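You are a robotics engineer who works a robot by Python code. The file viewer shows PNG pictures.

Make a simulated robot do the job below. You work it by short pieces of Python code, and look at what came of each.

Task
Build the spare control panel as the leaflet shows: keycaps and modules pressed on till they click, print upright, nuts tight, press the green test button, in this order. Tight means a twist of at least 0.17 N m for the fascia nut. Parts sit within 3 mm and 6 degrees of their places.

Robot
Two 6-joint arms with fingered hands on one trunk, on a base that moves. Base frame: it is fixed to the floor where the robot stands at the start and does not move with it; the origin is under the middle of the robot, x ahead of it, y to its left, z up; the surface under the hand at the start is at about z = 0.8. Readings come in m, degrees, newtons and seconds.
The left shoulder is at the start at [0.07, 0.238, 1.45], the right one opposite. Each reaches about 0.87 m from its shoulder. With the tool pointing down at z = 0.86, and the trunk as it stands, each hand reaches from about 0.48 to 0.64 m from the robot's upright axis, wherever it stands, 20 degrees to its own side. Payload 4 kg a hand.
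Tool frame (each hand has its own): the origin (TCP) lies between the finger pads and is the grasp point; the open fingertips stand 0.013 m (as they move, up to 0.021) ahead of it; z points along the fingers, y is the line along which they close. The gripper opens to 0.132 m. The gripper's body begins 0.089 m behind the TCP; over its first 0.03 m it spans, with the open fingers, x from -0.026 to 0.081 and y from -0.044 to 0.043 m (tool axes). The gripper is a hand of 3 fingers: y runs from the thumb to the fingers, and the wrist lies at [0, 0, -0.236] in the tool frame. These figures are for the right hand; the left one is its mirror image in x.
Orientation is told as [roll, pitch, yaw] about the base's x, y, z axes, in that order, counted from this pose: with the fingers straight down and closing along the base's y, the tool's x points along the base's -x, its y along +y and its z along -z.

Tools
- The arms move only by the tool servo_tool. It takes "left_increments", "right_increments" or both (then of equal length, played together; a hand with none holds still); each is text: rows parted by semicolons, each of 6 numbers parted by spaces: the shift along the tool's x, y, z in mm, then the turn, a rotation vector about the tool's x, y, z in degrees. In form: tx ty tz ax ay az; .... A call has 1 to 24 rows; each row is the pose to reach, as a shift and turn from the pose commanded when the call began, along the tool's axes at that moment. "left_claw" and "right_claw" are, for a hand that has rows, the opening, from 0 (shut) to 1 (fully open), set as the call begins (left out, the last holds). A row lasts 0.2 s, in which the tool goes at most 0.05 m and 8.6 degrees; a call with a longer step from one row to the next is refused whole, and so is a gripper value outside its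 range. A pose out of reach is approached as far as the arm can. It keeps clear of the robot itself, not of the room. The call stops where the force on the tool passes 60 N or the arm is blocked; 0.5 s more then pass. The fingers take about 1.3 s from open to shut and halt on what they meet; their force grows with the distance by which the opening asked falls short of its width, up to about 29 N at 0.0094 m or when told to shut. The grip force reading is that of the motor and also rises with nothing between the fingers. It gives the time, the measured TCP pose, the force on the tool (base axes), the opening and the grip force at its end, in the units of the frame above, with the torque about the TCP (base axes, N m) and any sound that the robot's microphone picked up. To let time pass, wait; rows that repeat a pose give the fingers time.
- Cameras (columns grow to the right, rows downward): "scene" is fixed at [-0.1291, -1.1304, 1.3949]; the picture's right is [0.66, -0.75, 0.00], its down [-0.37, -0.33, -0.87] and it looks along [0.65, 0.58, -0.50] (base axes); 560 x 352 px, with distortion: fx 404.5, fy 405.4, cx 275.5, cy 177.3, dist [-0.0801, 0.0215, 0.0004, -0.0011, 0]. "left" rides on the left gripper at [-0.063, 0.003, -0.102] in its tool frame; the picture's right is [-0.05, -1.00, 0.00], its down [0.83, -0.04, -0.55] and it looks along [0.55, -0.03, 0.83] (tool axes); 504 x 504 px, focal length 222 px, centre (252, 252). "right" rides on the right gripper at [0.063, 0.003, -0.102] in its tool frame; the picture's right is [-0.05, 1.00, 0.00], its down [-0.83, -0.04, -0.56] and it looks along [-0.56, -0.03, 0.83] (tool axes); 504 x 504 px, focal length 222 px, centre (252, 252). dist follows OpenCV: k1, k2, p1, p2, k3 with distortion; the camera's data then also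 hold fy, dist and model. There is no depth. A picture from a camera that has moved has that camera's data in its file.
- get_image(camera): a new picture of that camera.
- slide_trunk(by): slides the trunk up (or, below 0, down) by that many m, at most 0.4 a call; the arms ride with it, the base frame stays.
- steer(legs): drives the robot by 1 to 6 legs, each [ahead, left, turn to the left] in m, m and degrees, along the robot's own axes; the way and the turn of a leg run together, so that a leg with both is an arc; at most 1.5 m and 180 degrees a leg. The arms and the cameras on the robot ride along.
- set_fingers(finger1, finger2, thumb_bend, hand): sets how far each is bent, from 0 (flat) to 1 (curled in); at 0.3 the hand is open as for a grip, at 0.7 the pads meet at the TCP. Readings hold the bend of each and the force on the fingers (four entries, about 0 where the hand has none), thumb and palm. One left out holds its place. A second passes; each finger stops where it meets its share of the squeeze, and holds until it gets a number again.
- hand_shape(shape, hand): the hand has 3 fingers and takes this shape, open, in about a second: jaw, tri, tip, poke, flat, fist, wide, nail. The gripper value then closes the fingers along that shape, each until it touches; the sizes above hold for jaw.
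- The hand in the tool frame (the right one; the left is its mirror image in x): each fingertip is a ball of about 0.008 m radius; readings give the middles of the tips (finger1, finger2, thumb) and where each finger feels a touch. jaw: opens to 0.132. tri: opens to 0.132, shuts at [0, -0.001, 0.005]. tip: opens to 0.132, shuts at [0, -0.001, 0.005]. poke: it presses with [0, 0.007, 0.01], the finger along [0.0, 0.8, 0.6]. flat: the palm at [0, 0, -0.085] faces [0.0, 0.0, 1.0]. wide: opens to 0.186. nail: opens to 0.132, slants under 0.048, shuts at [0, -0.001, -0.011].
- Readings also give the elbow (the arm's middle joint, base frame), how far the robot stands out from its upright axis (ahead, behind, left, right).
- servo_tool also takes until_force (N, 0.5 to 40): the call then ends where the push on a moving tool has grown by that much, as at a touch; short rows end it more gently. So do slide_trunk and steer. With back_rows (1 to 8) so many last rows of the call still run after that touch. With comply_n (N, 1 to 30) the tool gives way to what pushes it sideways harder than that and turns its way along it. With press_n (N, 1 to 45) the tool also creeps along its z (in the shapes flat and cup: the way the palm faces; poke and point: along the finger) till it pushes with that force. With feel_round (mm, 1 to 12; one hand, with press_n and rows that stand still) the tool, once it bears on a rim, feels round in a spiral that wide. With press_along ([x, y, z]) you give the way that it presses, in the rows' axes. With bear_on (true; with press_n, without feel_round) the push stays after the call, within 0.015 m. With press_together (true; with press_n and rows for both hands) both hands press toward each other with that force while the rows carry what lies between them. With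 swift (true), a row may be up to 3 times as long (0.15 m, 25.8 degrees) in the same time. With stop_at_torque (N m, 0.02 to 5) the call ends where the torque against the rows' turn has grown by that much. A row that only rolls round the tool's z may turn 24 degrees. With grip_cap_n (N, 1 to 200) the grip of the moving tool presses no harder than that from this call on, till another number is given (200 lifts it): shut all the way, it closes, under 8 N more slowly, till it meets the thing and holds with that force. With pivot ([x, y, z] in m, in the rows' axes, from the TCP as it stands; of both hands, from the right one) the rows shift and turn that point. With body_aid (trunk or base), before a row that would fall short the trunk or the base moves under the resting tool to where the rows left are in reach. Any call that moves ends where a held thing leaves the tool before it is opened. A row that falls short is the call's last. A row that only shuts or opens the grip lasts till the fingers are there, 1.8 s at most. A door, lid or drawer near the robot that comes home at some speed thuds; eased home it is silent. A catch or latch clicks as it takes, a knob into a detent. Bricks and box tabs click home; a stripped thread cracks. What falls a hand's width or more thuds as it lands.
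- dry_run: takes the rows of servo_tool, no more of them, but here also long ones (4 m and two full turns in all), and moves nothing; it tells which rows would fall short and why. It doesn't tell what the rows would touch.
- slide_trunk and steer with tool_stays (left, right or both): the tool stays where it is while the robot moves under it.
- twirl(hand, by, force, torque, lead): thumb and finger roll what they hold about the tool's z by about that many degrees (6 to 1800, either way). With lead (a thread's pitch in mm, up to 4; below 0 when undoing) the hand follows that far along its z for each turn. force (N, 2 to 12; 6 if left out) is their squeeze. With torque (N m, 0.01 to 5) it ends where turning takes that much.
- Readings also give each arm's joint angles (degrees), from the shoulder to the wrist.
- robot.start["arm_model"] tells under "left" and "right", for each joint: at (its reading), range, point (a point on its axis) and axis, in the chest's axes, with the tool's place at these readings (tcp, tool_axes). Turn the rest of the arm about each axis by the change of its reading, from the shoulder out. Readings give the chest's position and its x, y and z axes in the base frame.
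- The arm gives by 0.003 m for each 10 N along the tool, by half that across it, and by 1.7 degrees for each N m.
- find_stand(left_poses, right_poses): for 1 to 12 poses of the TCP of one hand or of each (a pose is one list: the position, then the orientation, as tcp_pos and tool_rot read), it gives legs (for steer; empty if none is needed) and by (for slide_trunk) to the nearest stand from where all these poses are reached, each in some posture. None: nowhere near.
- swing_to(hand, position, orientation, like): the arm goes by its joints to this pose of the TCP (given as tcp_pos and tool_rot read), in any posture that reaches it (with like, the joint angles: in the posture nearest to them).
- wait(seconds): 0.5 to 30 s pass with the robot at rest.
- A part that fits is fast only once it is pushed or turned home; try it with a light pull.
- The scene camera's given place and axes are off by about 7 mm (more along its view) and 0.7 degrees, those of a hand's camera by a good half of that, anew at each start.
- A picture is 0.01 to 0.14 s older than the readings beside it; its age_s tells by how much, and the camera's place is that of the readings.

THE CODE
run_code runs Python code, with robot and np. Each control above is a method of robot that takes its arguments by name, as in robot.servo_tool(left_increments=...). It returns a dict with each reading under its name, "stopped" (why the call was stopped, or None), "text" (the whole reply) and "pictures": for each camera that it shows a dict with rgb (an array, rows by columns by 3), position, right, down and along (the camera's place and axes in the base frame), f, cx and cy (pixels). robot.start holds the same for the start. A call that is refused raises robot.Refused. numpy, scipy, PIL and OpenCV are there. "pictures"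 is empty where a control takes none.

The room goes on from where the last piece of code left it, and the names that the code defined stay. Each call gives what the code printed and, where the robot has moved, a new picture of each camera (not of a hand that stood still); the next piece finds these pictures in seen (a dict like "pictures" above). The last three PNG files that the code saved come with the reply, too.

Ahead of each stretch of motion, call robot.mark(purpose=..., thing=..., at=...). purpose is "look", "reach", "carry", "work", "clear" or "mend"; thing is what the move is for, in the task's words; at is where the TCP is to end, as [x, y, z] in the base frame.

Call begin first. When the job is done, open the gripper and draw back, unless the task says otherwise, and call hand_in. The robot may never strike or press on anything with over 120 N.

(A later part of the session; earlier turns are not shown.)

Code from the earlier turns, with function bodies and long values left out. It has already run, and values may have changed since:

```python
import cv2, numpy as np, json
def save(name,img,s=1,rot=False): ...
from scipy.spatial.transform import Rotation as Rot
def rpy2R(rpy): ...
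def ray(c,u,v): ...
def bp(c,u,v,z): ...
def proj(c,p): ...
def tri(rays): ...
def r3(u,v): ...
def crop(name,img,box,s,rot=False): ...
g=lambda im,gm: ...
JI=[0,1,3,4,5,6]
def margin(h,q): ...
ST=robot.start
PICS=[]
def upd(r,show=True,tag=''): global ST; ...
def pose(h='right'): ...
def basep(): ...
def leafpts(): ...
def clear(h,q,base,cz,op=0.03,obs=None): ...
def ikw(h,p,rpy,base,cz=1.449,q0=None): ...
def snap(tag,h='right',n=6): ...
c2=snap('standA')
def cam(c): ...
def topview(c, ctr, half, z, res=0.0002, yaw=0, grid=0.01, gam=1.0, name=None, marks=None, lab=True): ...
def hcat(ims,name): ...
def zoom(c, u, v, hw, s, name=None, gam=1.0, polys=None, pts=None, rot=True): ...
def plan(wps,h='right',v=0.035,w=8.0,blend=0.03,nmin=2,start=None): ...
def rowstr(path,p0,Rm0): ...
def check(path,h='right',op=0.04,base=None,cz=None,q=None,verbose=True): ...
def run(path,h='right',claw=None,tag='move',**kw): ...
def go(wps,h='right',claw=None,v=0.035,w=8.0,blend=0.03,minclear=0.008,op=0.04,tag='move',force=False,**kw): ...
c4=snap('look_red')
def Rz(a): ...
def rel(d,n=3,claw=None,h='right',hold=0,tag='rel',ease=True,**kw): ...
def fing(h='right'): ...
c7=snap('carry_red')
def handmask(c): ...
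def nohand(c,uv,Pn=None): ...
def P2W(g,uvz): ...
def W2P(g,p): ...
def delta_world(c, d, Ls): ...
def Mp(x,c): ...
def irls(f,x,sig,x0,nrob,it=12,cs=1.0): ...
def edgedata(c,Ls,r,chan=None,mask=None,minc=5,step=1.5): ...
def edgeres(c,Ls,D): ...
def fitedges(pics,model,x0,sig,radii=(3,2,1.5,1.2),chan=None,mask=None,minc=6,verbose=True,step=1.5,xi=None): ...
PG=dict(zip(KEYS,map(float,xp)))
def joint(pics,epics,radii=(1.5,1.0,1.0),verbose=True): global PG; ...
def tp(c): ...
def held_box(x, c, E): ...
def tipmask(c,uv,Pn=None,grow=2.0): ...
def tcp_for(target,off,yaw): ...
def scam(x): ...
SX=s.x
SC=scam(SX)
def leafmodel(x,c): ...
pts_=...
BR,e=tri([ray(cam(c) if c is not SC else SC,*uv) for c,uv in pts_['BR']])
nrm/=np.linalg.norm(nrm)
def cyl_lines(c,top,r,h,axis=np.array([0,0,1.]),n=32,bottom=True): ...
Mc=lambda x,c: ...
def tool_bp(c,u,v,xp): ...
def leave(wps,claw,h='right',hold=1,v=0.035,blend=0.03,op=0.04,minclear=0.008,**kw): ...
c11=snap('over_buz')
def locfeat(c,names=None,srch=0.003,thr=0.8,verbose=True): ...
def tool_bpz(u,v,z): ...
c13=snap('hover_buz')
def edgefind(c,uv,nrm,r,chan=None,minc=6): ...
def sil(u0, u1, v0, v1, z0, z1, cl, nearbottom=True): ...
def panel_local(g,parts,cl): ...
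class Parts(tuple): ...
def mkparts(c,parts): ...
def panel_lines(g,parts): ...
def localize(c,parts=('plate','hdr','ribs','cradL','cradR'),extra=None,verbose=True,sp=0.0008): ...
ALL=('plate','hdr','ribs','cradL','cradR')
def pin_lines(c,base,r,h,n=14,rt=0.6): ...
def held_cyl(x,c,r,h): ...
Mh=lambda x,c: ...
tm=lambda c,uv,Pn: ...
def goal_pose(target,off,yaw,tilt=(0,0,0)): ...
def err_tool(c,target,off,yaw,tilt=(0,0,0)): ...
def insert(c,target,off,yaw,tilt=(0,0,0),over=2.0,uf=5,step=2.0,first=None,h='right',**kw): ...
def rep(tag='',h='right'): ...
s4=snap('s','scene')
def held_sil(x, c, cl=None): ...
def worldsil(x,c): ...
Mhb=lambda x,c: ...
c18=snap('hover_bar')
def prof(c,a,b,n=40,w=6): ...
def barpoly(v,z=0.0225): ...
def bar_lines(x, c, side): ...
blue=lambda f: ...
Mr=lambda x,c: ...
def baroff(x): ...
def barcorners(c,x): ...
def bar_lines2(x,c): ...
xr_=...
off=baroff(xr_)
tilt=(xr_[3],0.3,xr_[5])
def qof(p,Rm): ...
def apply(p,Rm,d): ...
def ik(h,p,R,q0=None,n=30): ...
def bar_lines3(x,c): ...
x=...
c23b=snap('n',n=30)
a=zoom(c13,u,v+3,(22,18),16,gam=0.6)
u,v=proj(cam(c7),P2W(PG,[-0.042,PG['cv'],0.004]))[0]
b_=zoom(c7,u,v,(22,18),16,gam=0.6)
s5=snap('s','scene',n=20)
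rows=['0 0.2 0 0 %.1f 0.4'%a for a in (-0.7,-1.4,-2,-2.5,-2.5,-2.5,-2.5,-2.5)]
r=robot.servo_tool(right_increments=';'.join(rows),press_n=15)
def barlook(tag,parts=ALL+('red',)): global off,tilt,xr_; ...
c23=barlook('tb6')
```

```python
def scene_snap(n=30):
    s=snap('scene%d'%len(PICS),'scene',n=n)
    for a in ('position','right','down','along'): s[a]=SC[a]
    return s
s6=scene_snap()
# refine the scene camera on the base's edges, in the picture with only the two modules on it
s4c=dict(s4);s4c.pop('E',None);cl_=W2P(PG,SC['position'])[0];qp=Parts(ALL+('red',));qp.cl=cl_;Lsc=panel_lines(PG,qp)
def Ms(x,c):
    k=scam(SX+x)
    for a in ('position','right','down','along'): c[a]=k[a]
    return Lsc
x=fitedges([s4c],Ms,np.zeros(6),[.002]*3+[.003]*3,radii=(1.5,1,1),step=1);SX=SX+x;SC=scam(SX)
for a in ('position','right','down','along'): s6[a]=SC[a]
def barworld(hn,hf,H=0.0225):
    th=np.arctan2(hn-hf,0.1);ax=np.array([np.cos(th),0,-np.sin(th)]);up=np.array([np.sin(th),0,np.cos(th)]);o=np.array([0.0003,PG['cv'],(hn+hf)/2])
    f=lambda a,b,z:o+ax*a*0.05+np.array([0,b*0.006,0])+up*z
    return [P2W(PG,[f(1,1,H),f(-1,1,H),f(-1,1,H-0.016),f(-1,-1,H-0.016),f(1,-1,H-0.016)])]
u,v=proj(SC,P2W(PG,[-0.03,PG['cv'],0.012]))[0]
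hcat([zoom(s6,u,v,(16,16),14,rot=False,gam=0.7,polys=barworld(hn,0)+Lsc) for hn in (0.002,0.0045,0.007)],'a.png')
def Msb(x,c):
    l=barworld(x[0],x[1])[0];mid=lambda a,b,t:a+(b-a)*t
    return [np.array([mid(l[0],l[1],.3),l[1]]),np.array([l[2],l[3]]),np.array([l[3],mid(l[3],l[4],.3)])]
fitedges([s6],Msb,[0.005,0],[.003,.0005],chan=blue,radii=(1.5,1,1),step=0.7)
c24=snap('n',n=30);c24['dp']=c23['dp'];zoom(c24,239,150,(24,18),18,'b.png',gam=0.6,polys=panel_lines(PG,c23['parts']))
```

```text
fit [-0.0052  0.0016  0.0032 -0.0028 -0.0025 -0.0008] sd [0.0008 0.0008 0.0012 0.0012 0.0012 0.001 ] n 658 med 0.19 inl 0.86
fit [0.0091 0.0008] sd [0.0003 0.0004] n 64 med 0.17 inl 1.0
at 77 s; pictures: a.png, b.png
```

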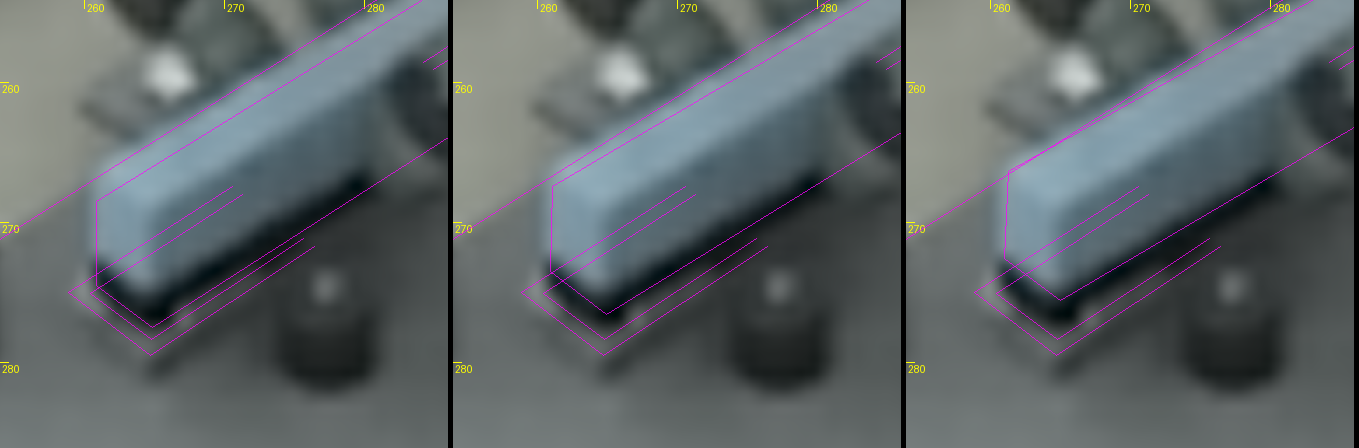

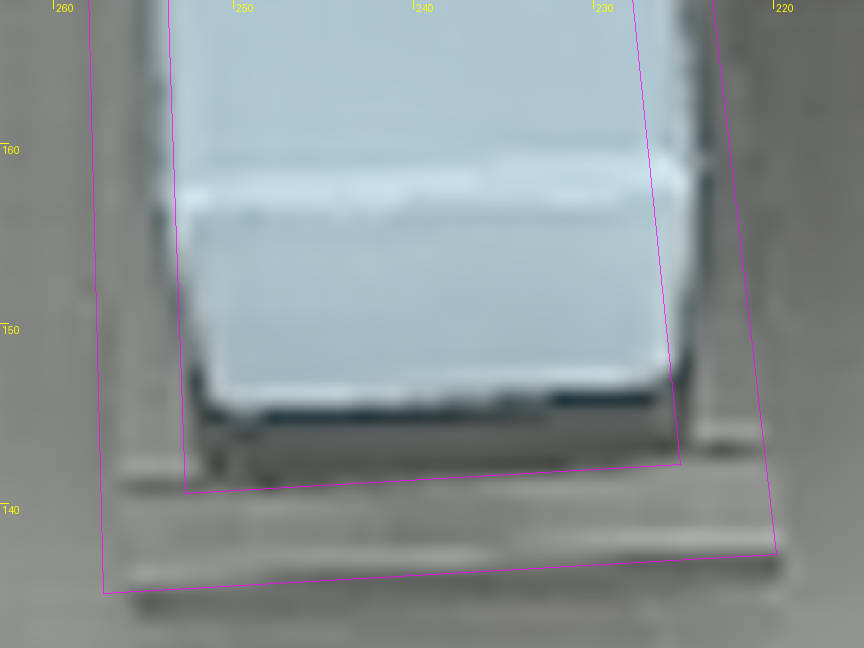

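```python
rows=['%.2f -0.3 0 0 0 0'%x for x in (0,-0.5,-1.0,-1.5,-2.0,-2.4,-2.8,-2.8,-2.8,-2.8)]
r=robot.servo_tool(right_increments=';'.join(rows),press_n=4);upd(r);fing()
c23=barlook('tb7')
zoom(c23,245,230,(60,100),5,'a.png',polys=barpoly(PG['cv']))
```

```text
t 79.4 p [0.3496, -0.7141, 0.8336] rot [2.9, -2.8, -3.8] F [-5.2, 0.7, 1.3] T [0.03, 0.0, 0.08] w 0.0102 g 19.5 stop  {'right_mean force': [-4.17, 0.47, 1.6], 'right_touch': [[0.0117, 0.0041, 0.004], [-0.0112, 0.0054, 0.0035], [-0.0005, -0.0071, 0.0028]]}
tips [[0.012, 0.0117, 0.0057], [-0.0117, 0.0104, 0.0049], [0.0, -0.0121, 0.003]] bend [0.69, 0.69, 0.66] ff [7.7, 10.7, 0.0, 0.0, 18.0, 0.0]
loc dp [ 1.2   0.41 -0.58] [-0.12 -0.1  -0.1 ] n 542 med 0.25
fit [-0.0015 -0.001  -0.0035  2.8878  2.7177  0.7276  0.0161  0.006 ] sd [0.     0.     0.0004 0.2702 0.4641 0.0408 0.0001 0.    ] n 192 med 0.09 inl 1.0
[array([-48.3,  59.4,   0.7]), array([51.7, 59. ,  1. ])]
[array([-48.3,  71.4,   0.7]), array([51.7, 71. ,  1. ])]
at 79 s; pictures: scene, a.png
```

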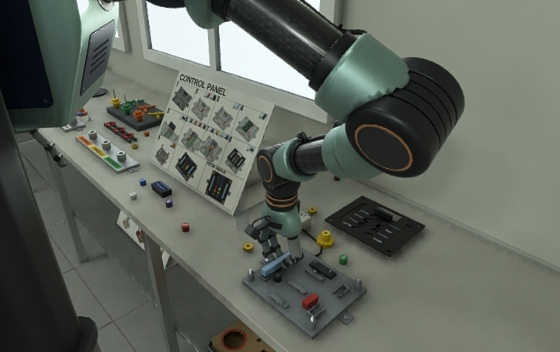

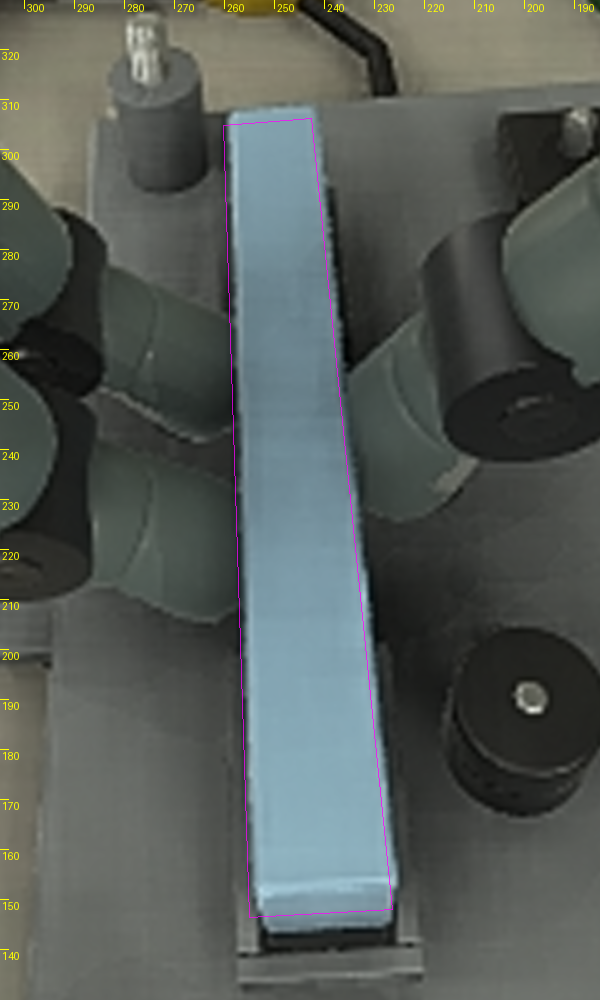

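```python
rows=['%.2f 0.2 0 0 0.5 0'%x for x in (0.5,1.0,1.0,1.0,1.0,1.0,1.0)]
r=robot.servo_tool(right_increments=';'.join(rows),press_n=12);upd(r);fing()
c23=barlook('tb8')
zoom(c23,245,230,(60,100),5,'a.png',polys=barpoly(PG['cv']))
```

```text
t 81.0 p [0.3491, -0.713, 0.8327] rot [2.6, -2.7, -3.8] F [-3.7, -1.8, 11.8] T [0.0, -0.04, 0.03] w 0.0106 g 19.9 stop  {'right_mean force': [-4.3, -1.62, 10.88], 'right_touch': [[0.0127, 0.0047, 0.0038], [-0.0099, 0.0053, 0.0034], [0.0004, -0.0077, 0.0033]], 'heard': 'snap'}
tips [[0.012, 0.0103, 0.0035], [-0.0118, 0.0101, 0.0035], [0.0, -0.0121, 0.003]] bend [0.69, 0.69, 0.66] ff [8.0, 11.5, 0.0, 0.0, 21.7, 0.0]
loc dp [ 1.12 -0.02 -1.65] [-0.02 -0.1  -0.05] n 531 med 0.22
fit [-0.0014 -0.0012 -0.0038  2.9723  1.4726  0.8773  0.0161  0.006 ] sd [0.     0.     0.0004 0.2805 0.4682 0.0427 0.0001 0.    ] n 186 med 0.09 inl 1.0
[array([-48.6,  59.8,  -1.9]), array([51.4, 59.2,  0.4])]
[array([-48.5,  71.8,  -2. ]), array([51.5, 71.2,  0.3])]
at 81 s; pictures: scene, a.png
```

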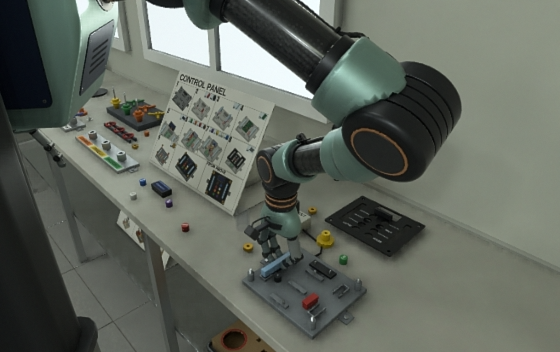

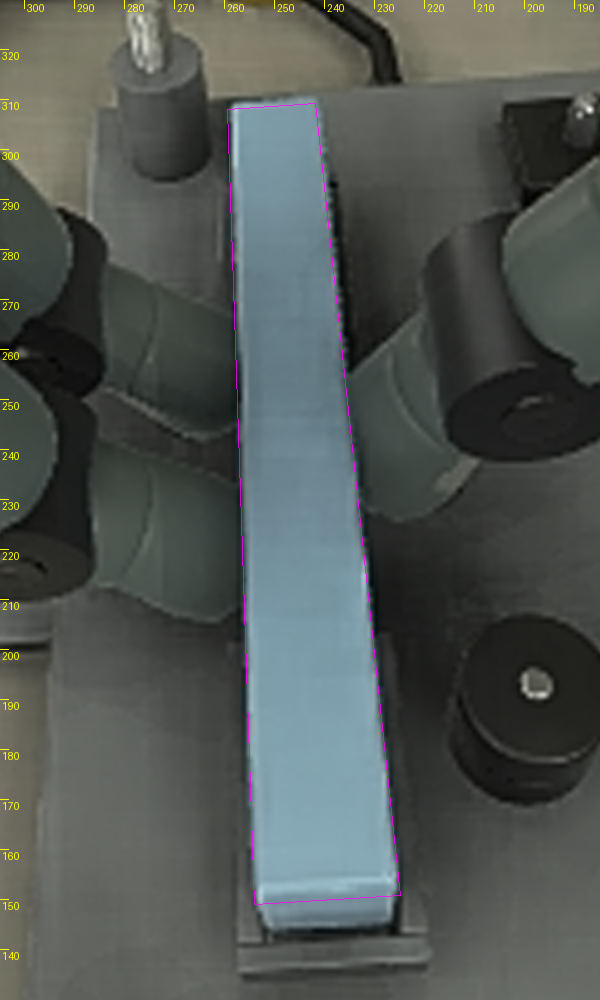

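```python
r=rel([1.0,0,-5.5],n=3,until_force=16,tag='pull',ease=False,hold=1)
print(r['right_mean force'] if 'right_mean force' in r else '')
topview(c4,(0.68,-0.30),(0.14,0.2),0.81,res=0.0004,grid=0.02,name='a.png',gam=0.8)
k=cam(c4)
for nm,(u,v),z in [('bar top end far',(88,497),0.824),('bar top end near',(72,511),0.824),('bar top far at edge',(0,480),0.824),('bar bottom',(110,548),0.802),('pcb corner',(33,389),0.81),('pcb edge',(0,371),0.81),('pcb edge2',(0,403),0.81),('strut',(308,855),0.804),('foot',(502,945),0.804)]:
    print(nm,bp(k,504-u/3-.5,504-v/3-.5,z))
print('tube2',tri([ray(cam(c11),452,325),ray(cam(c4),452,331),ray(SC,279,150.5)]))
print('window',tri([ray(SC,985/3-.3,370/3-.3),ray(cam(c2),*r3(925,243))]))
for x_ in (0.76,0.78,0.80):
    o,d=ray(SC,985/3-.3,370/3-.3);print(o+d*(x_-o[0])/d[0])
print('wall',[bp(cam(c4),504-u/3,504-v/3,0.802) for u,v in [(490,490),(920,672),(1500,915)]],[bp(cam(c4),504-u/3,504-v/3,0.802) for u,v in [(490,465),(920,645),(1500,890)]])
```

```text
pull t 82.0 p [0.3486, -0.7133, 0.8325] rot [2.7, -2.7, -3.9] F [-3.2, 1.0, 0.0] T [0.02, 0.01, 0.04] w 0.0101 g 20.4 stop  {'right_touch': [[0.0117, 0.0052, 0.0036], [-0.0112, 0.0053, 0.0037], [-0.0002, -0.0068, 0.0027]]}

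bar top end far [ 0.6947 -0.1872  0.824 ]
bar top end near [ 0.6841 -0.1907  0.824 ]
bar top far at edge [ 0.6838 -0.1329  0.824 ]
bar bottom [ 0.6842 -0.1915  0.802 ]
pcb corner [ 0.758  -0.0214  0.81  ]
pcb edge [0.7624 0.0201 0.81  ]
pcb edge2 [ 0.7388 -0.0192  0.81  ]
strut [ 0.6039 -0.4212  0.804 ]
foot [ 0.6091 -0.5062  0.804 ]
tube2 (array([ 0.626 , -0.4564,  0.9019]), [36.8, 36.8, 6.9])
window (array([ 0.7977, -0.5069,  0.9472]), [0.6, 0.6])
[ 0.76   -0.5324  0.9649]
[ 0.78   -0.5189  0.9552]
[ 0.8    -0.5054  0.9454]
wall [array([ 0.8105, -0.3351,  0.802 ]), array([ 0.7893, -0.5921,  0.802 ]), array([ 0.7725, -0.8079,  0.802 ])] [array([ 0.8293, -0.3198,  0.802 ]), array([ 0.8047, -0.5868,  0.802 ]), array([ 0.7832, -0.8089,  0.802 ])]
at 82 s; pictures: scene, a.png
```

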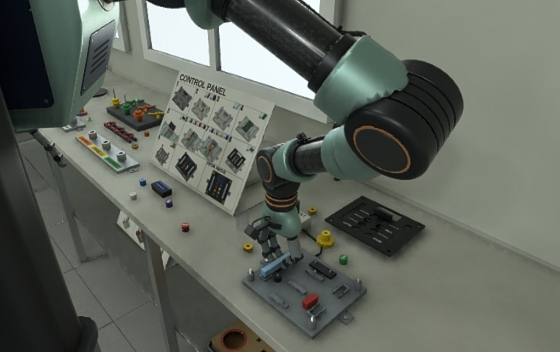

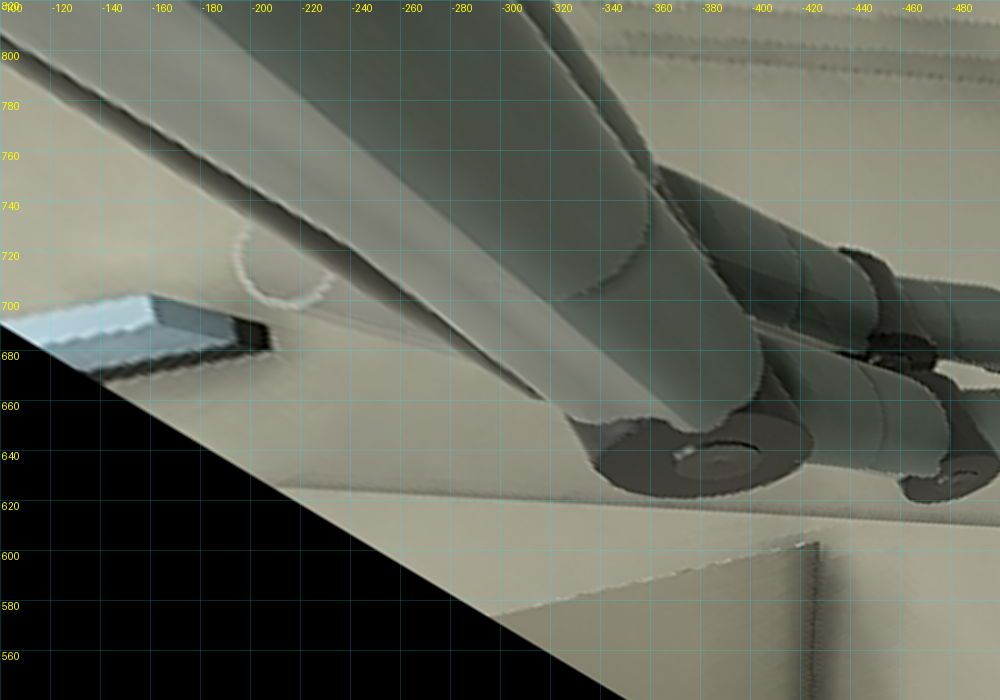

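```python
def lin(a,b,n): return np.linspace(a,b,n)
def quadpts(Q,n=20,m=20):
    Q=np.array(Q,float);a=np.linspace(0,1,n)[:,None,None];b=np.linspace(0,1,m)[None,:,None]
    return ((Q[0]*(1-a)+Q[1]*a)*(1-b)+(Q[3]*(1-a)+Q[2]*a)*b).reshape(-1,3)
wx=lambda y:0.80+0.0755*(y+0.585)
strut=quadpts([[0.604,-0.421,0.803],[0.624,-0.16,0.803],[0.55,-0.16,0.98],[0.53,-0.421,0.98]])
wall=quadpts([[wx(-1),-1,0.8],[wx(.5),.5,0.8],[wx(.5),.5,1.3],[wx(-1),-1,1.3]],120,40)
sill=quadpts([[wx(-.507)-0.012,-.507,0.945],[wx(.5)-0.012,.5,0.945],[wx(.5)-0.012,.5,1.3],[wx(-.507)-0.012,-.507,1.3]],80,30)
OBS=np.vstack([leafpts(),strut,wall,sill])
def basegap(base):
    C=np.array([[0.25,0.12],[0.25,-0.12],[0.235,0.2],[0.235,-0.2],[-0.24,0.2],[-0.24,-0.2],[0,0.215],[0,-0.215]])@Rz(base[2])[:2,:2].T+np.array(base[:2])
    return (0.296+0.075*(C[:,1]+0.28)-C[:,0]).min()
print('now',basegap(basep()[0]))
for hd in (35,45,55):
  for by in (0.05,0.15,0.25,0.35):
    bx=basegap((0,by,hd))-0.025;bb=(bx,by,hd);s=''
    for p,y in [([0.68,-0.14,0.823],-79),([0.68,-0.13,0.88],-79),([0.72,0.03,0.82],-79),([0.72,0.03,0.82],0),([0.55,0.11,0.817],0)]:
        q,e=ikw('right',p,[0,0,y],bb,1.40);s+=' | %s'%(('el%d m%d '%(q[3],margin('right',q))+'%.3f %s'%clear('right',q,bb,1.40)) if e<1 else 'X%d'%e)
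    print(hd,round(bx,3),by,s)
```

```text
now 0.028615542888331597
35 -0.014 0.05  | el46 m40 -0.016 fore2 | el61 m30 0.025 fore2 | X22 | X22 | el70 m27 0.141 fore2
35 -0.006 0.15  | el41 m39 -0.011 fore2 | el58 m36 0.032 fore2 | el19 m17 0.062 wrist | el19 m17 0.062 wrist | el82 m27 0.143 fore2
35 0.001 0.25  | el11 m9 0.004 fore2 | el47 m42 0.038 fore2 | el26 m24 0.062 wrist | el26 m24 0.062 wrist | el88 m33 0.145 fore2
35 0.009 0.35  | X112 | X23 | X14 | X13 | el87 m45 0.146 palm
45 -0.01 0.05  | el56 m45 -0.009 fore2 | el69 m40 0.038 fore2 | el32 m30 0.045 fore1 | el32 m30 0.045 fore1 | el81 m27 0.126 fore1
45 -0.002 0.15  | el49 m47 -0.002 fore2 | el64 m45 0.048 fore2 | el43 m41 0.052 fore1 | el43 m41 0.052 fore1 | el90 m33 0.128 fore2
45 0.005 0.25  | el27 m25 0.002 fore2 | el51 m38 0.050 wrist | el42 m40 0.062 wrist | el42 m40 0.062 wrist | el93 m40 0.135 fore2
45 0.013 0.35  | X105 | X248 | el26 m24 0.062 wrist | el26 m24 0.062 wrist | el91 m21 0.146 palm
55 0.003 0.05  | el64 m39 0.012 fore2 | el76 m15 0.050 wrist | el52 m42 0.023 fore1 | el52 m42 0.023 fore1 | el90 m33 0.101 fore1
55 0.01 0.15  | el55 m28 0.016 fore2 | X164 | el56 m50 0.045 fore1 | el56 m50 0.045 fore1 | el97 m38 0.107 fore1
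55 0.018 0.25  | el31 m29 0.011 fore2 | X227 | el52 m46 0.062 wrist | el52 m46 0.062 wrist | el98 m15 0.134 fore2
55 0.025 0.35  | X132 | X305 | el36 m34 0.062 wrist | el36 m34 0.062 wrist | X329
at 82 s; pictures: none, as the robot has not moved
```

```python
def Rtilt(yaw,pitch=0,roll=0): return rpy2R([0,0,yaw])@Rot.from_rotvec([roll,pitch,0],degrees=True).as_matrix()
for pt in (-12,12): print(pt,(Rtilt(-79,pt)@[0,0,-0.236]).round(3))
res=[]
for hd in (45,52,60):
  for by in (0.0,0.06,0.12,0.18):
    bx=basegap((0,by,hd))-0.025;bb=(bx,by,hd)
    for cz in (1.40,1.45):
      for pt in (0,-10):
        cl=[];ms=[]
        for p in ([0.68,-0.14,0.823],[0.68,-0.135,0.87],[0.68,-0.02,0.89]):
            q,e=ikw('right',p,Rtilt(-79,pt),bb,cz)
            if e>1: cl=None;break
            cl.append(clear('right',q,bb,cz));ms.append(margin('right',q))
        if cl: res.append((min(cl)[0],hd,round(bx,3),by,cz,pt,min(cl)[1],round(min(ms))))
for x in sorted(res)[::-1][:22]: print(x)
```

```text
-12 [-0.009  0.048  0.231]
12 [ 0.009 -0.048  0.231]
(np.float64(0.018), 60, np.float64(0.018), 0.12, 1.45, 0, 'fore2', 16)
(np.float64(0.017), 60, np.float64(0.014), 0.06, 1.45, 0, 'fore2', 22)
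(np.float64(0.016), 60, np.float64(0.023), 0.18, 1.45, 0, 'fore2', 7)
(np.float64(0.014), 60, np.float64(0.009), 0.0, 1.45, 0, 'fore2', 33)
(np.float64(0.011), 52, np.float64(0.008), 0.18, 1.4, 0, 'fore2', 6)
(np.float64(0.01), 60, np.float64(0.023), 0.18, 1.45, -10, 'fore2', 12)
(np.float64(0.01), 60, np.float64(0.018), 0.12, 1.45, -10, 'fore2', 17)
(np.float64(0.01), 52, np.float64(0.008), 0.18, 1.45, 0, 'fore2', 24)
(np.float64(0.009), 52, np.float64(0.003), 0.12, 1.4, 0, 'fore2', 21)
(np.float64(0.009), 45, np.float64(-0.0), 0.18, 1.45, 0, 'fore2', 13)
(np.float64(0.008), 60, np.float64(0.014), 0.06, 1.45, -10, 'fore2', 27)
(np.float64(0.008), 60, np.float64(0.009), 0.0, 1.4, -10, 'fore2', 22)
(np.float64(0.008), 52, np.float64(0.003), 0.12, 1.45, 0, 'fore2', 38)
(np.float64(0.006), 52, np.float64(-0.001), 0.06, 1.45, 0, 'fore2', 43)
(np.float64(0.005), 52, np.float64(-0.001), 0.06, 1.4, 0, 'fore2', 35)
(np.float64(0.004), 60, np.float64(0.009), 0.0, 1.45, -10, 'fore2', 37)
(np.float64(0.004), 52, np.float64(0.008), 0.18, 1.4, -10, 'fore2', 12)
(np.float64(0.003), 45, np.float64(-0.005), 0.12, 1.45, 0, 'fore2', 31)
(np.float64(0.002), 52, np.float64(-0.006), 0.0, 1.45, 0, 'fore2', 37)
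(np.float64(0.001), 52, np.float64(0.008), 0.18, 1.45, -10, 'fore2', 36)
(np.float64(0.0), 52, np.float64(0.003), 0.12, 1.4, -10, 'fore2', 27)
(np.float64(-0.0), 45, np.float64(-0.0), 0.18, 1.4, 0, 'fore2', 43)
at 82 s; pictures: none, as the robot has not moved
```

```python
from scipy.optimize import minimize
OB2=OBS[(OBS[:,1]>-0.3)&(OBS[:,1]<0.2)&(OBS[:,2]>0.9)]
def evalst(hd,by,cz,pt,rl,yaw=-79,gy=-0.128,show=False):
    bx=basegap((0,by,hd))-0.022;bb=(bx,by,hd);cl=[];ms=[];pen=0;q=None
    for p in ([0.678,gy,0.823],[0.678,gy+0.005,0.865],[0.68,-0.02,0.88]):
        q,e=ikw('right',p,Rtilt(yaw,pt,rl),bb,cz,q);pen+=e*0.002 if e>1 else 0
        cl.append(clear('right',q,bb,cz,obs=OB2));ms.append(margin('right',q))
        if show: print(q[JI].round(),round(e,1),cl[-1])
    return min(cl)[0]-pen-max(0,14-min(ms))*0.002,bb
best=[]
for hd in (50,58,66):
  for by in (0.0,0.08,0.16):
    for cz in (1.45,1.49):
      for pt,rl in ((0,0),(0,-6),(0,6),(-20,0),(10,0)):
        v,bb=evalst(hd,by,cz,pt,rl);best.append((round(v,3),hd,by,cz,pt,rl))
for x in sorted(best)[::-1][:20]: print(x)
print((Rtilt(-79,0,6)@[0,0,-0.236]).round(3))
```

```text
(np.float64(0.034), 66, 0.0, 1.45, 0, 6)
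(np.float64(0.033), 66, 0.08, 1.45, 0, 6)
(np.float64(0.032), 66, 0.08, 1.49, 0, 6)
(np.float64(0.031), 66, 0.0, 1.49, 0, 6)
(np.float64(0.025), 66, 0.0, 1.45, 10, 0)
(np.float64(0.024), 58, 0.16, 1.45, 0, 6)
(np.float64(0.024), 58, 0.0, 1.49, 0, 6)
(np.float64(0.023), 66, 0.0, 1.49, 10, 0)
(np.float64(0.023), 66, 0.0, 1.45, 0, 0)
(np.float64(0.023), 58, 0.08, 1.45, 0, 6)
(np.float64(0.022), 66, 0.08, 1.49, 10, 0)
(np.float64(0.02), 66, 0.08, 1.49, 0, 0)
(np.float64(0.019), 66, 0.0, 1.49, 0, 0)
(np.float64(0.019), 58, 0.0, 1.45, 0, 6)
(np.float64(0.018), 66, 0.16, 1.49, 0, 0)
(np.float64(0.017), 58, 0.08, 1.49, 0, 6)
(np.float64(0.016), 66, 0.16, 1.49, -20, 0)
(np.float64(0.016), 58, 0.16, 1.45, 10, 0)
(np.float64(0.016), 58, 0.08, 1.45, 10, 0)
(np.float64(0.015), 58, 0.0, 1.49, 10, 0)
[0.024 0.005 0.235]
at 82 s; pictures: none, as the robot has not moved
```

```python
r=rel([0.5,0,-1.8],n=2,until_force=3,tag='pull',ease=False,hold=1)
robot.mark(purpose='clear',thing='light bar',at=[0.349,-0.713,0.87])
r=rel([0,0,0.5],n=1,claw=0.2,tag='open')
p,_=pose();r=go([[p[0],p[1],0.868,0,0,-4]])
c25=snap('after_bar1');localize(c25,('plate','hdr','ribs','cradR','red'))
robot.mark(purpose='reach',thing='second light bar',at=[0.678,-0.128,0.823])
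r=robot.slide_trunk(by=0.05);upd(r,tag='trunk')
def leg(b,x,y,hd):
    th=np.radians(hd-b[2]);d=Rz(-b[2])[:2,:2]@(np.array([x,y])-b[:2])
    V=np.eye(2) if abs(th)<1e-4 else np.array([[np.sin(th),-(1-np.cos(th))],[1-np.cos(th),np.sin(th)]])/th
    return np.r_[np.linalg.solve(V,d),np.degrees(th)]
def route(tg,go_=True,mingap=0.012,**kw):
    b,cz=basep();b=b.copy();b[:2]=(b[:2]+np.array(ST['chest position'][:2])-Rz(b[2])[:2,:2]@[0.0025,0])/2;b0=b.copy();legs=[];gap=9;cl=(9,'');clL=(9,'')
    q=np.array(ST['right_joint angles']);qL=np.array(ST['left_joint angles'])
    for t in tg:
        l=leg(b,*t);legs.append([round(float(z),4) for z in l])
        for s in np.linspace(0,1,25):
            th=np.radians(l[2]*s);V=np.eye(2) if abs(th)<1e-4 else np.array([[np.sin(th),-(1-np.cos(th))],[1-np.cos(th),np.sin(th)]])/th
            bb=np.r_[b[:2]+Rz(b[2])[:2,:2]@V@(l[:2]*s),b[2]+l[2]*s];gap=min(gap,basegap(bb));cl=min(cl,clear('right',q,bb,cz));clL=min(clL,clear('left',qL,bb,cz,0.13))
        b=np.array(t,float)
    print('legs',legs,'gap',round(gap,3),cl,clL,'hand ends',np.r_[b[:2]+Rz(b[2]-b0[2])[:2,:2]@(pose()[0][:2]-b0[:2])])
    if go_:
        if gap<mingap or cl[0]<0.02 or clL[0]<0.02: raise RuntimeError('route check failed')
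        r=robot.steer(legs=legs,**kw);upd(r,tag='drive');print('base',r['robot x, y, heading'],r['chest position'],r['right_joint angles']);return r
r=route([(-0.022,-0.12,48),(0.018,0.04,66)])
c26=snap('standB');s7=scene_snap(5)
save('a.png',c26['rgb'],2.5,True)
```

```text
pull t 82.9 p [0.3492, -0.7137, 0.8337] rot [2.6, -2.8, -3.7] F [-0.2, 0.0, 2.1] T [-0.02, -0.01, 0.03] w 0.0097 g 19.5 stop stopped in row 2 (right hand): the force on the tool changed by as much as  {'right_touch': [[0.0122, 0.005, 0.0039], [-0.0102, 0.0046, 0.0042], [0.0008, -0.0077, 0.0037]], 'heard': 'pop'}
open t 84.1 p [0.3496, -0.7145, 0.8315] rot [2.7, -2.7, -4.0] F [0.3, 0.4, 0.1] T [0.01, 0.01, 0.01] w 0.0269 g 0.1 stop  {'heard': 'snap'}
rows 2 ik err 0.0 [] joint margin 12 clear (0.187, 'f', 0) q end [-54.  61. 124.  37. -59.  -3.]
move t 85.0 p [0.3495, -0.7137, 0.8675] rot [0.0, 0.1, -3.8] F [-0.4, 0.4, -0.7] T [-0.02, 0.0, -0.01] w 0.0276 g 0.1 stop  
loc dp [ 1.23  0.45 -0.39] [-0.06 -0.04 -0.08] n 545 med 0.18
trunk t 86.2 p [0.3499, -0.7134, 0.9171] rot [0.0, 0.3, -3.7] F [-0.1, 0.1, -0.4] T [-0.02, 0.01, -0.03] w 0.0276 g 0.1 stop  
legs [[0.3758, 0.2904, -0.1], [0.1566, 0.0538, 18.0]] gap 0.02 (np.float64(0.055), 't') (np.float64(0.325), 't') hand ends [0.4423 0.0512]
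drive t 90.7 p [0.441, 0.0542, 0.9167] rot [0.0, 0.4, 14.0] F [-0.1, -0.4, 0.7] T [-0.01, -0.01, 0.01] w 0.0276 g 0.0 stop  
base [0.0139, 0.0457, 65.8] [0.0186, 0.0476, 1.4496] [-55.1, 61.7, 0.0, 124.9, 36.3, -58.7, -2.3]
at 91 s; pictures: scene, right, left, a.png
```

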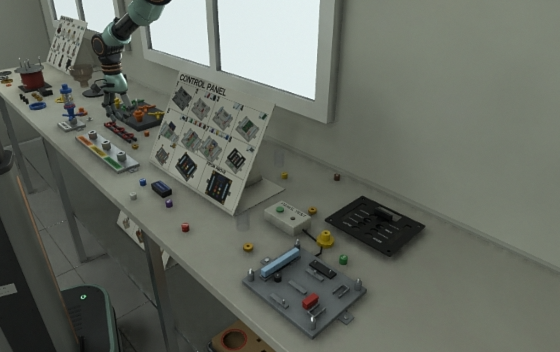

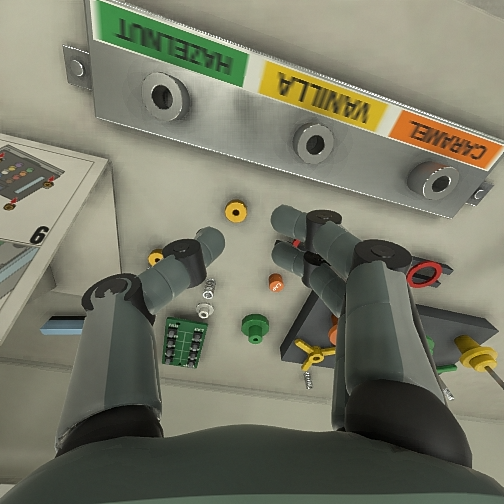

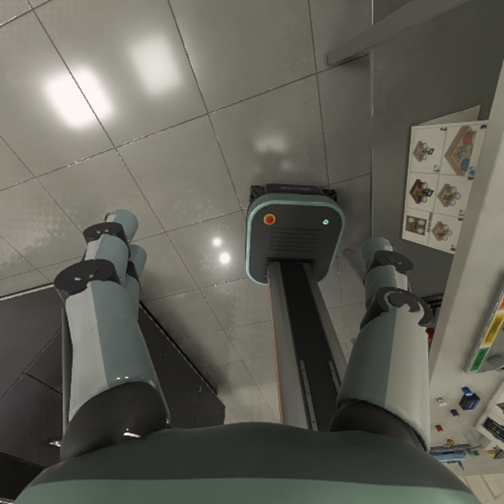

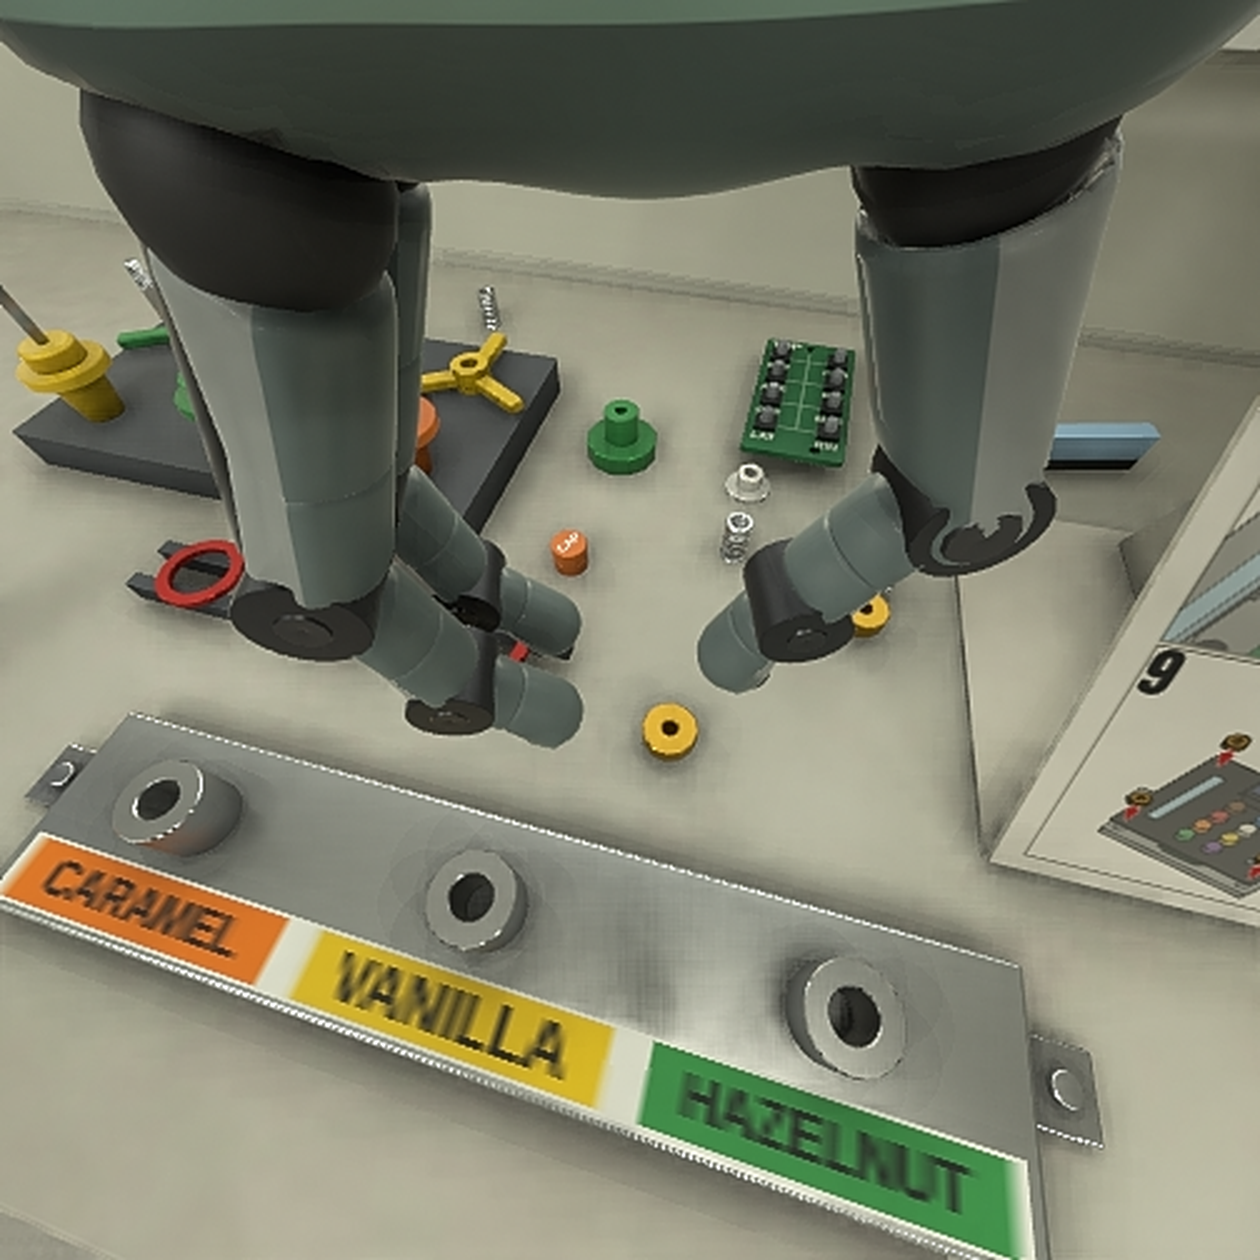

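```python
zoom(c25,240,200,(100,90),4,'b.png',polys=barpoly(PG['cv'],0.023))
k=cam(c26)
for nm,(u,v),z in [('bar top end far',(1153,423),0.8245),('bar top end near',(1160,433),0.8245),('bar top near',(1060,435),0.8245),('pcb FL',(741,449),0.808),('pcb FR',(845,465),0.808),('pcb BL',(769,339),0.808),('pcb BR',(856,347),0.808),('leaf BL',(992,860),0.804),('strut',(1120,540),0.804),('orange',(569,541),0.817),('nutC',(669,728),0.813),('nutD',(867,611),0.813),('green thing',(622,408),0.831),('white',(750,472),0.815),('spring',(738,522),0.835)]:
    print(nm,bp(k,504-u/2.5-.5,504-v/2.5-.5,z))
print('leaflet left edge',[ (lambda o,d:o+d*((BR-o)@nrm)/(d@nrm))(*ray(k,504-u/2.5-.5,504-v/2.5-.5)) for u,v in [(992,860),(1259,385)]])
r=go([[0.56,0.045,0.905,0,0,-40],[0.672,-0.035,0.885,0,0,-79]],blend=0.06)
c27=snap('near_bar2');s7=scene_snap(5)
save('a.png',c27['rgb'],2.5,True)
```

```text
bar top end far [ 0.6948 -0.1931  0.8245]
bar top end near [ 0.6862 -0.1941  0.8245]
bar top near [ 0.6746 -0.1399  0.8245]
pcb FL [0.6527 0.0309 0.808 ]
pcb FR [ 0.6493 -0.0288  0.808 ]
pcb BL [0.7741 0.021  0.808 ]
pcb BR [ 0.7744 -0.0387  0.808 ]
leaf BL [ 0.4428 -0.0791  0.804 ]
strut [ 0.6205 -0.1701  0.804 ]
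orange [0.5563 0.1099 0.817 ]
nutC [0.4686 0.0461 0.813 ]
nutD [ 0.5428 -0.0351  0.813 ]
green thing [0.6464 0.1007 0.831 ]
white [0.6253 0.0249 0.815 ]
spring [0.5664 0.0297 0.835 ]
leaflet left edge [array([ 0.4402, -0.074 ,  0.813 ]), array([ 0.5184, -0.0753,  0.9469])]
rows 13 ik err 0.0 [] joint margin 6 clear (0.055, 'palm', 10) q end [-49.  73.  79.  87. -39.  37.]
move t 92.5 p [0.5441, 0.0415, 0.9057] rot [0.1, 0.4, -32.6] F [0.3, 0.2, -0.6] T [-0.05, -0.03, -0.02] w 0.0276 g 0.2 stop  {'right hand out of reach, approached as far as the arm can': 'row 7 (row 7: joint 1 at its end (1 is at the shoulder); short by 0.012 m and 4.0 degrees)'}
at 92 s; pictures: scene, right, b.png, a.png
```

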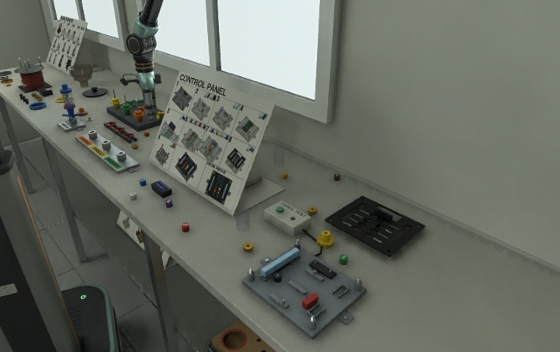

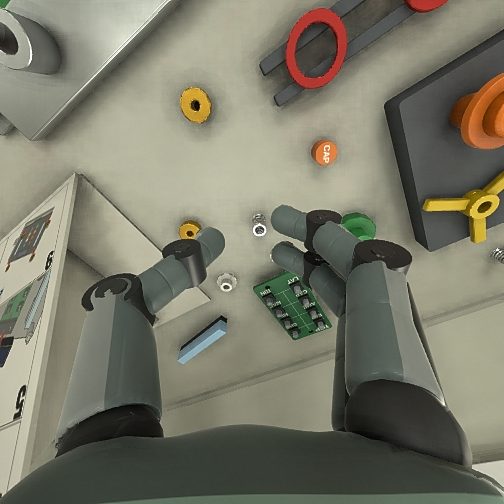

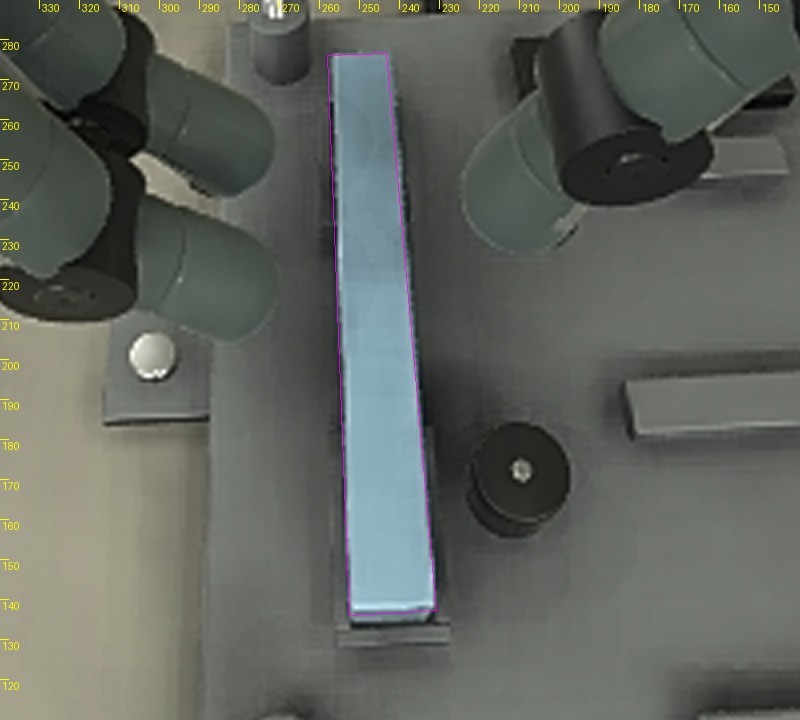

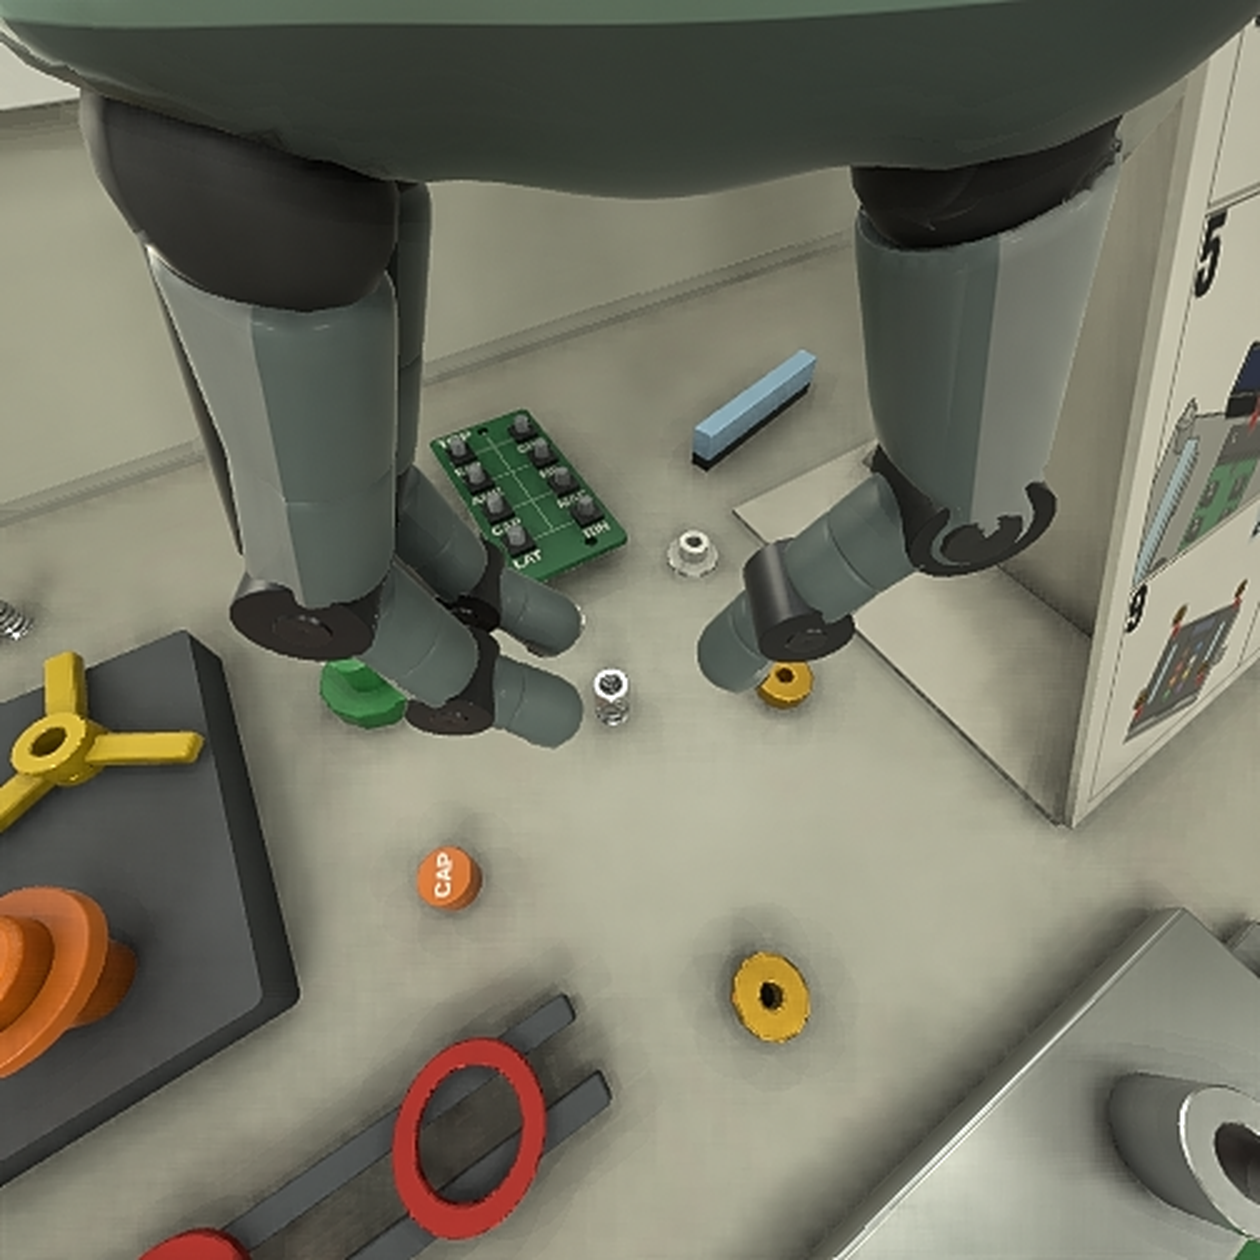

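```python
print(ST['right_joint angles'])
k7=cam(c27);px=lambda u,v:(504-u/2.5-.5,504-v/2.5-.5)
print('BL',tri([ray(cam(c26),*px(992,860)),ray(k7,*px(1072,825))]))
# left edge = meeting of the two view planes
def vplane(k,a,b):
    o,d1=ray(k,*a);_,d2=ray(k,*b);n=np.cross(d1,d2);return n/np.linalg.norm(n),o
n1,o1=vplane(cam(c26),px(992,860),px(1259,385));n2,o2=vplane(k7,px(1072,825),px(1205,70))
for z in (0.805,0.95,1.066): print(z,np.linalg.solve(np.array([n1,n2,[0,0,1]]),[n1@o1,n2@o2,z]))
o,d=ray(SC,*pts_['TL'][0][1]);print('TL',o+d*((o2-o)@n2)/(d@n2))
x0=[0.680,-0.144,0.8245,102,0.100,0.012,0.0225]
xb=np.array(x0);xb2=fitedges([c4,c26,c27],worldsil,x0,[.003,.003,.001,3,.0005,.0003,.0005],mask=nohand,radii=(4,3,2,1.5))
def dry(path,h='right'):
    t=robot.dry_run(**{h+'_increments':rowstr(path[:24],*pose(h))})['text'].split('\n')[0]
    if 'every row' not in t: print('DRY',t)
    return 'every row' in t
path=plan([[0.65,0.04,0.885,0,0,-60],[0.672,-0.04,0.878,0,0,-78]],blend=0.05);check(path);print(dry(path))
```

```text
[-66.4, 91.5, 0.0, 109.2, 54.2, -29.4, 49.7]
BL (array([ 0.4419, -0.0771,  0.8064]), [0.5, 0.5])
0.805 [ 0.4416 -0.0779  0.805 ]
0.95 [ 0.523  -0.0771  0.95  ]
1.066 [ 0.5882 -0.0765  1.066 ]
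TL [ 0.5912 -0.0803  1.0687]
fit [  0.6805  -0.1435   0.8243 100.0568   0.1002   0.0119   0.0225] sd [0.0002 0.0002 0.0002 0.1717 0.0004 0.0002 0.0003] n 148 med 0.18 inl 1.0
rows 7 ik err 199.0 [(0, 45), (1, 141), (2, 143), (3, 192), (4, 145), (5, 198), (6, 197)] joint margin 0 clear (0.066, 'f', 6) q end [-66.  97.  81. 120. -14.  31.]
True
at 92 s; pictures: scene
```

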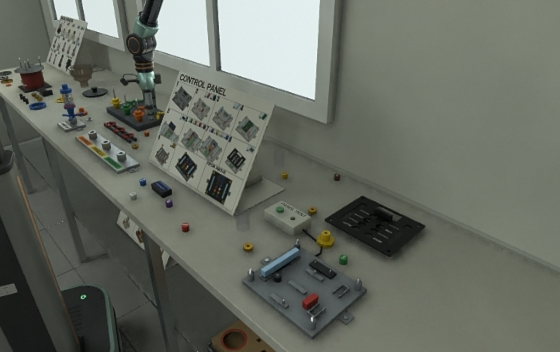

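```python
LF=np.array([[0.441,-0.077,0.803],[0.421,-0.497,0.803],[0.569,-0.506,1.066],[0.592,-0.077,1.069]]);OBS=np.vstack([leafpts(),strut,wall,sill])
qs=np.array([-50,75,0,100,55,-45,30.]);check(path,q=qs)
robot.mark(purpose='reach',thing='second light bar',at=[0.678,-0.131,0.823])
r=run(path);print(r['right_joint angles'],r['chest position'],r['right_elbow'])
c28=snap('near_bar2b');s7=scene_snap(5)
path=plan([[0.678,-0.125,0.868,0,0,-80],[0.678,-0.131,0.822,0,0,-80]],blend=0.02);check(path);print(dry(path))
save('a.png',c28['rgb'],2.5,True)
```

```text
rows 7 ik err 0.0 [] joint margin 11 clear (0.047, 'wrist', 6) q end [-47.  71.  77.  85. -40.  35.]
move t 94.8 p [0.671, -0.0407, 0.8789] rot [-0.2, -0.3, -78.0] F [-0.3, 0.7, 0.1] T [-0.01, 0.03, 0.0] w 0.0276 g 0.1 stop  
[-50.5, 73.3, 0.0, 79.0, 86.7, -37.8, 36.7] [0.0197, 0.0461, 1.4497] [0.5202, -0.1611, 1.3704]
rows 5 ik err 0.0 [] joint margin 13 clear (0.02, 'fore2', 4) q end [-37.  57.  55.  89. -42.  10.]
True
at 95 s; pictures: scene, right, a.png
```

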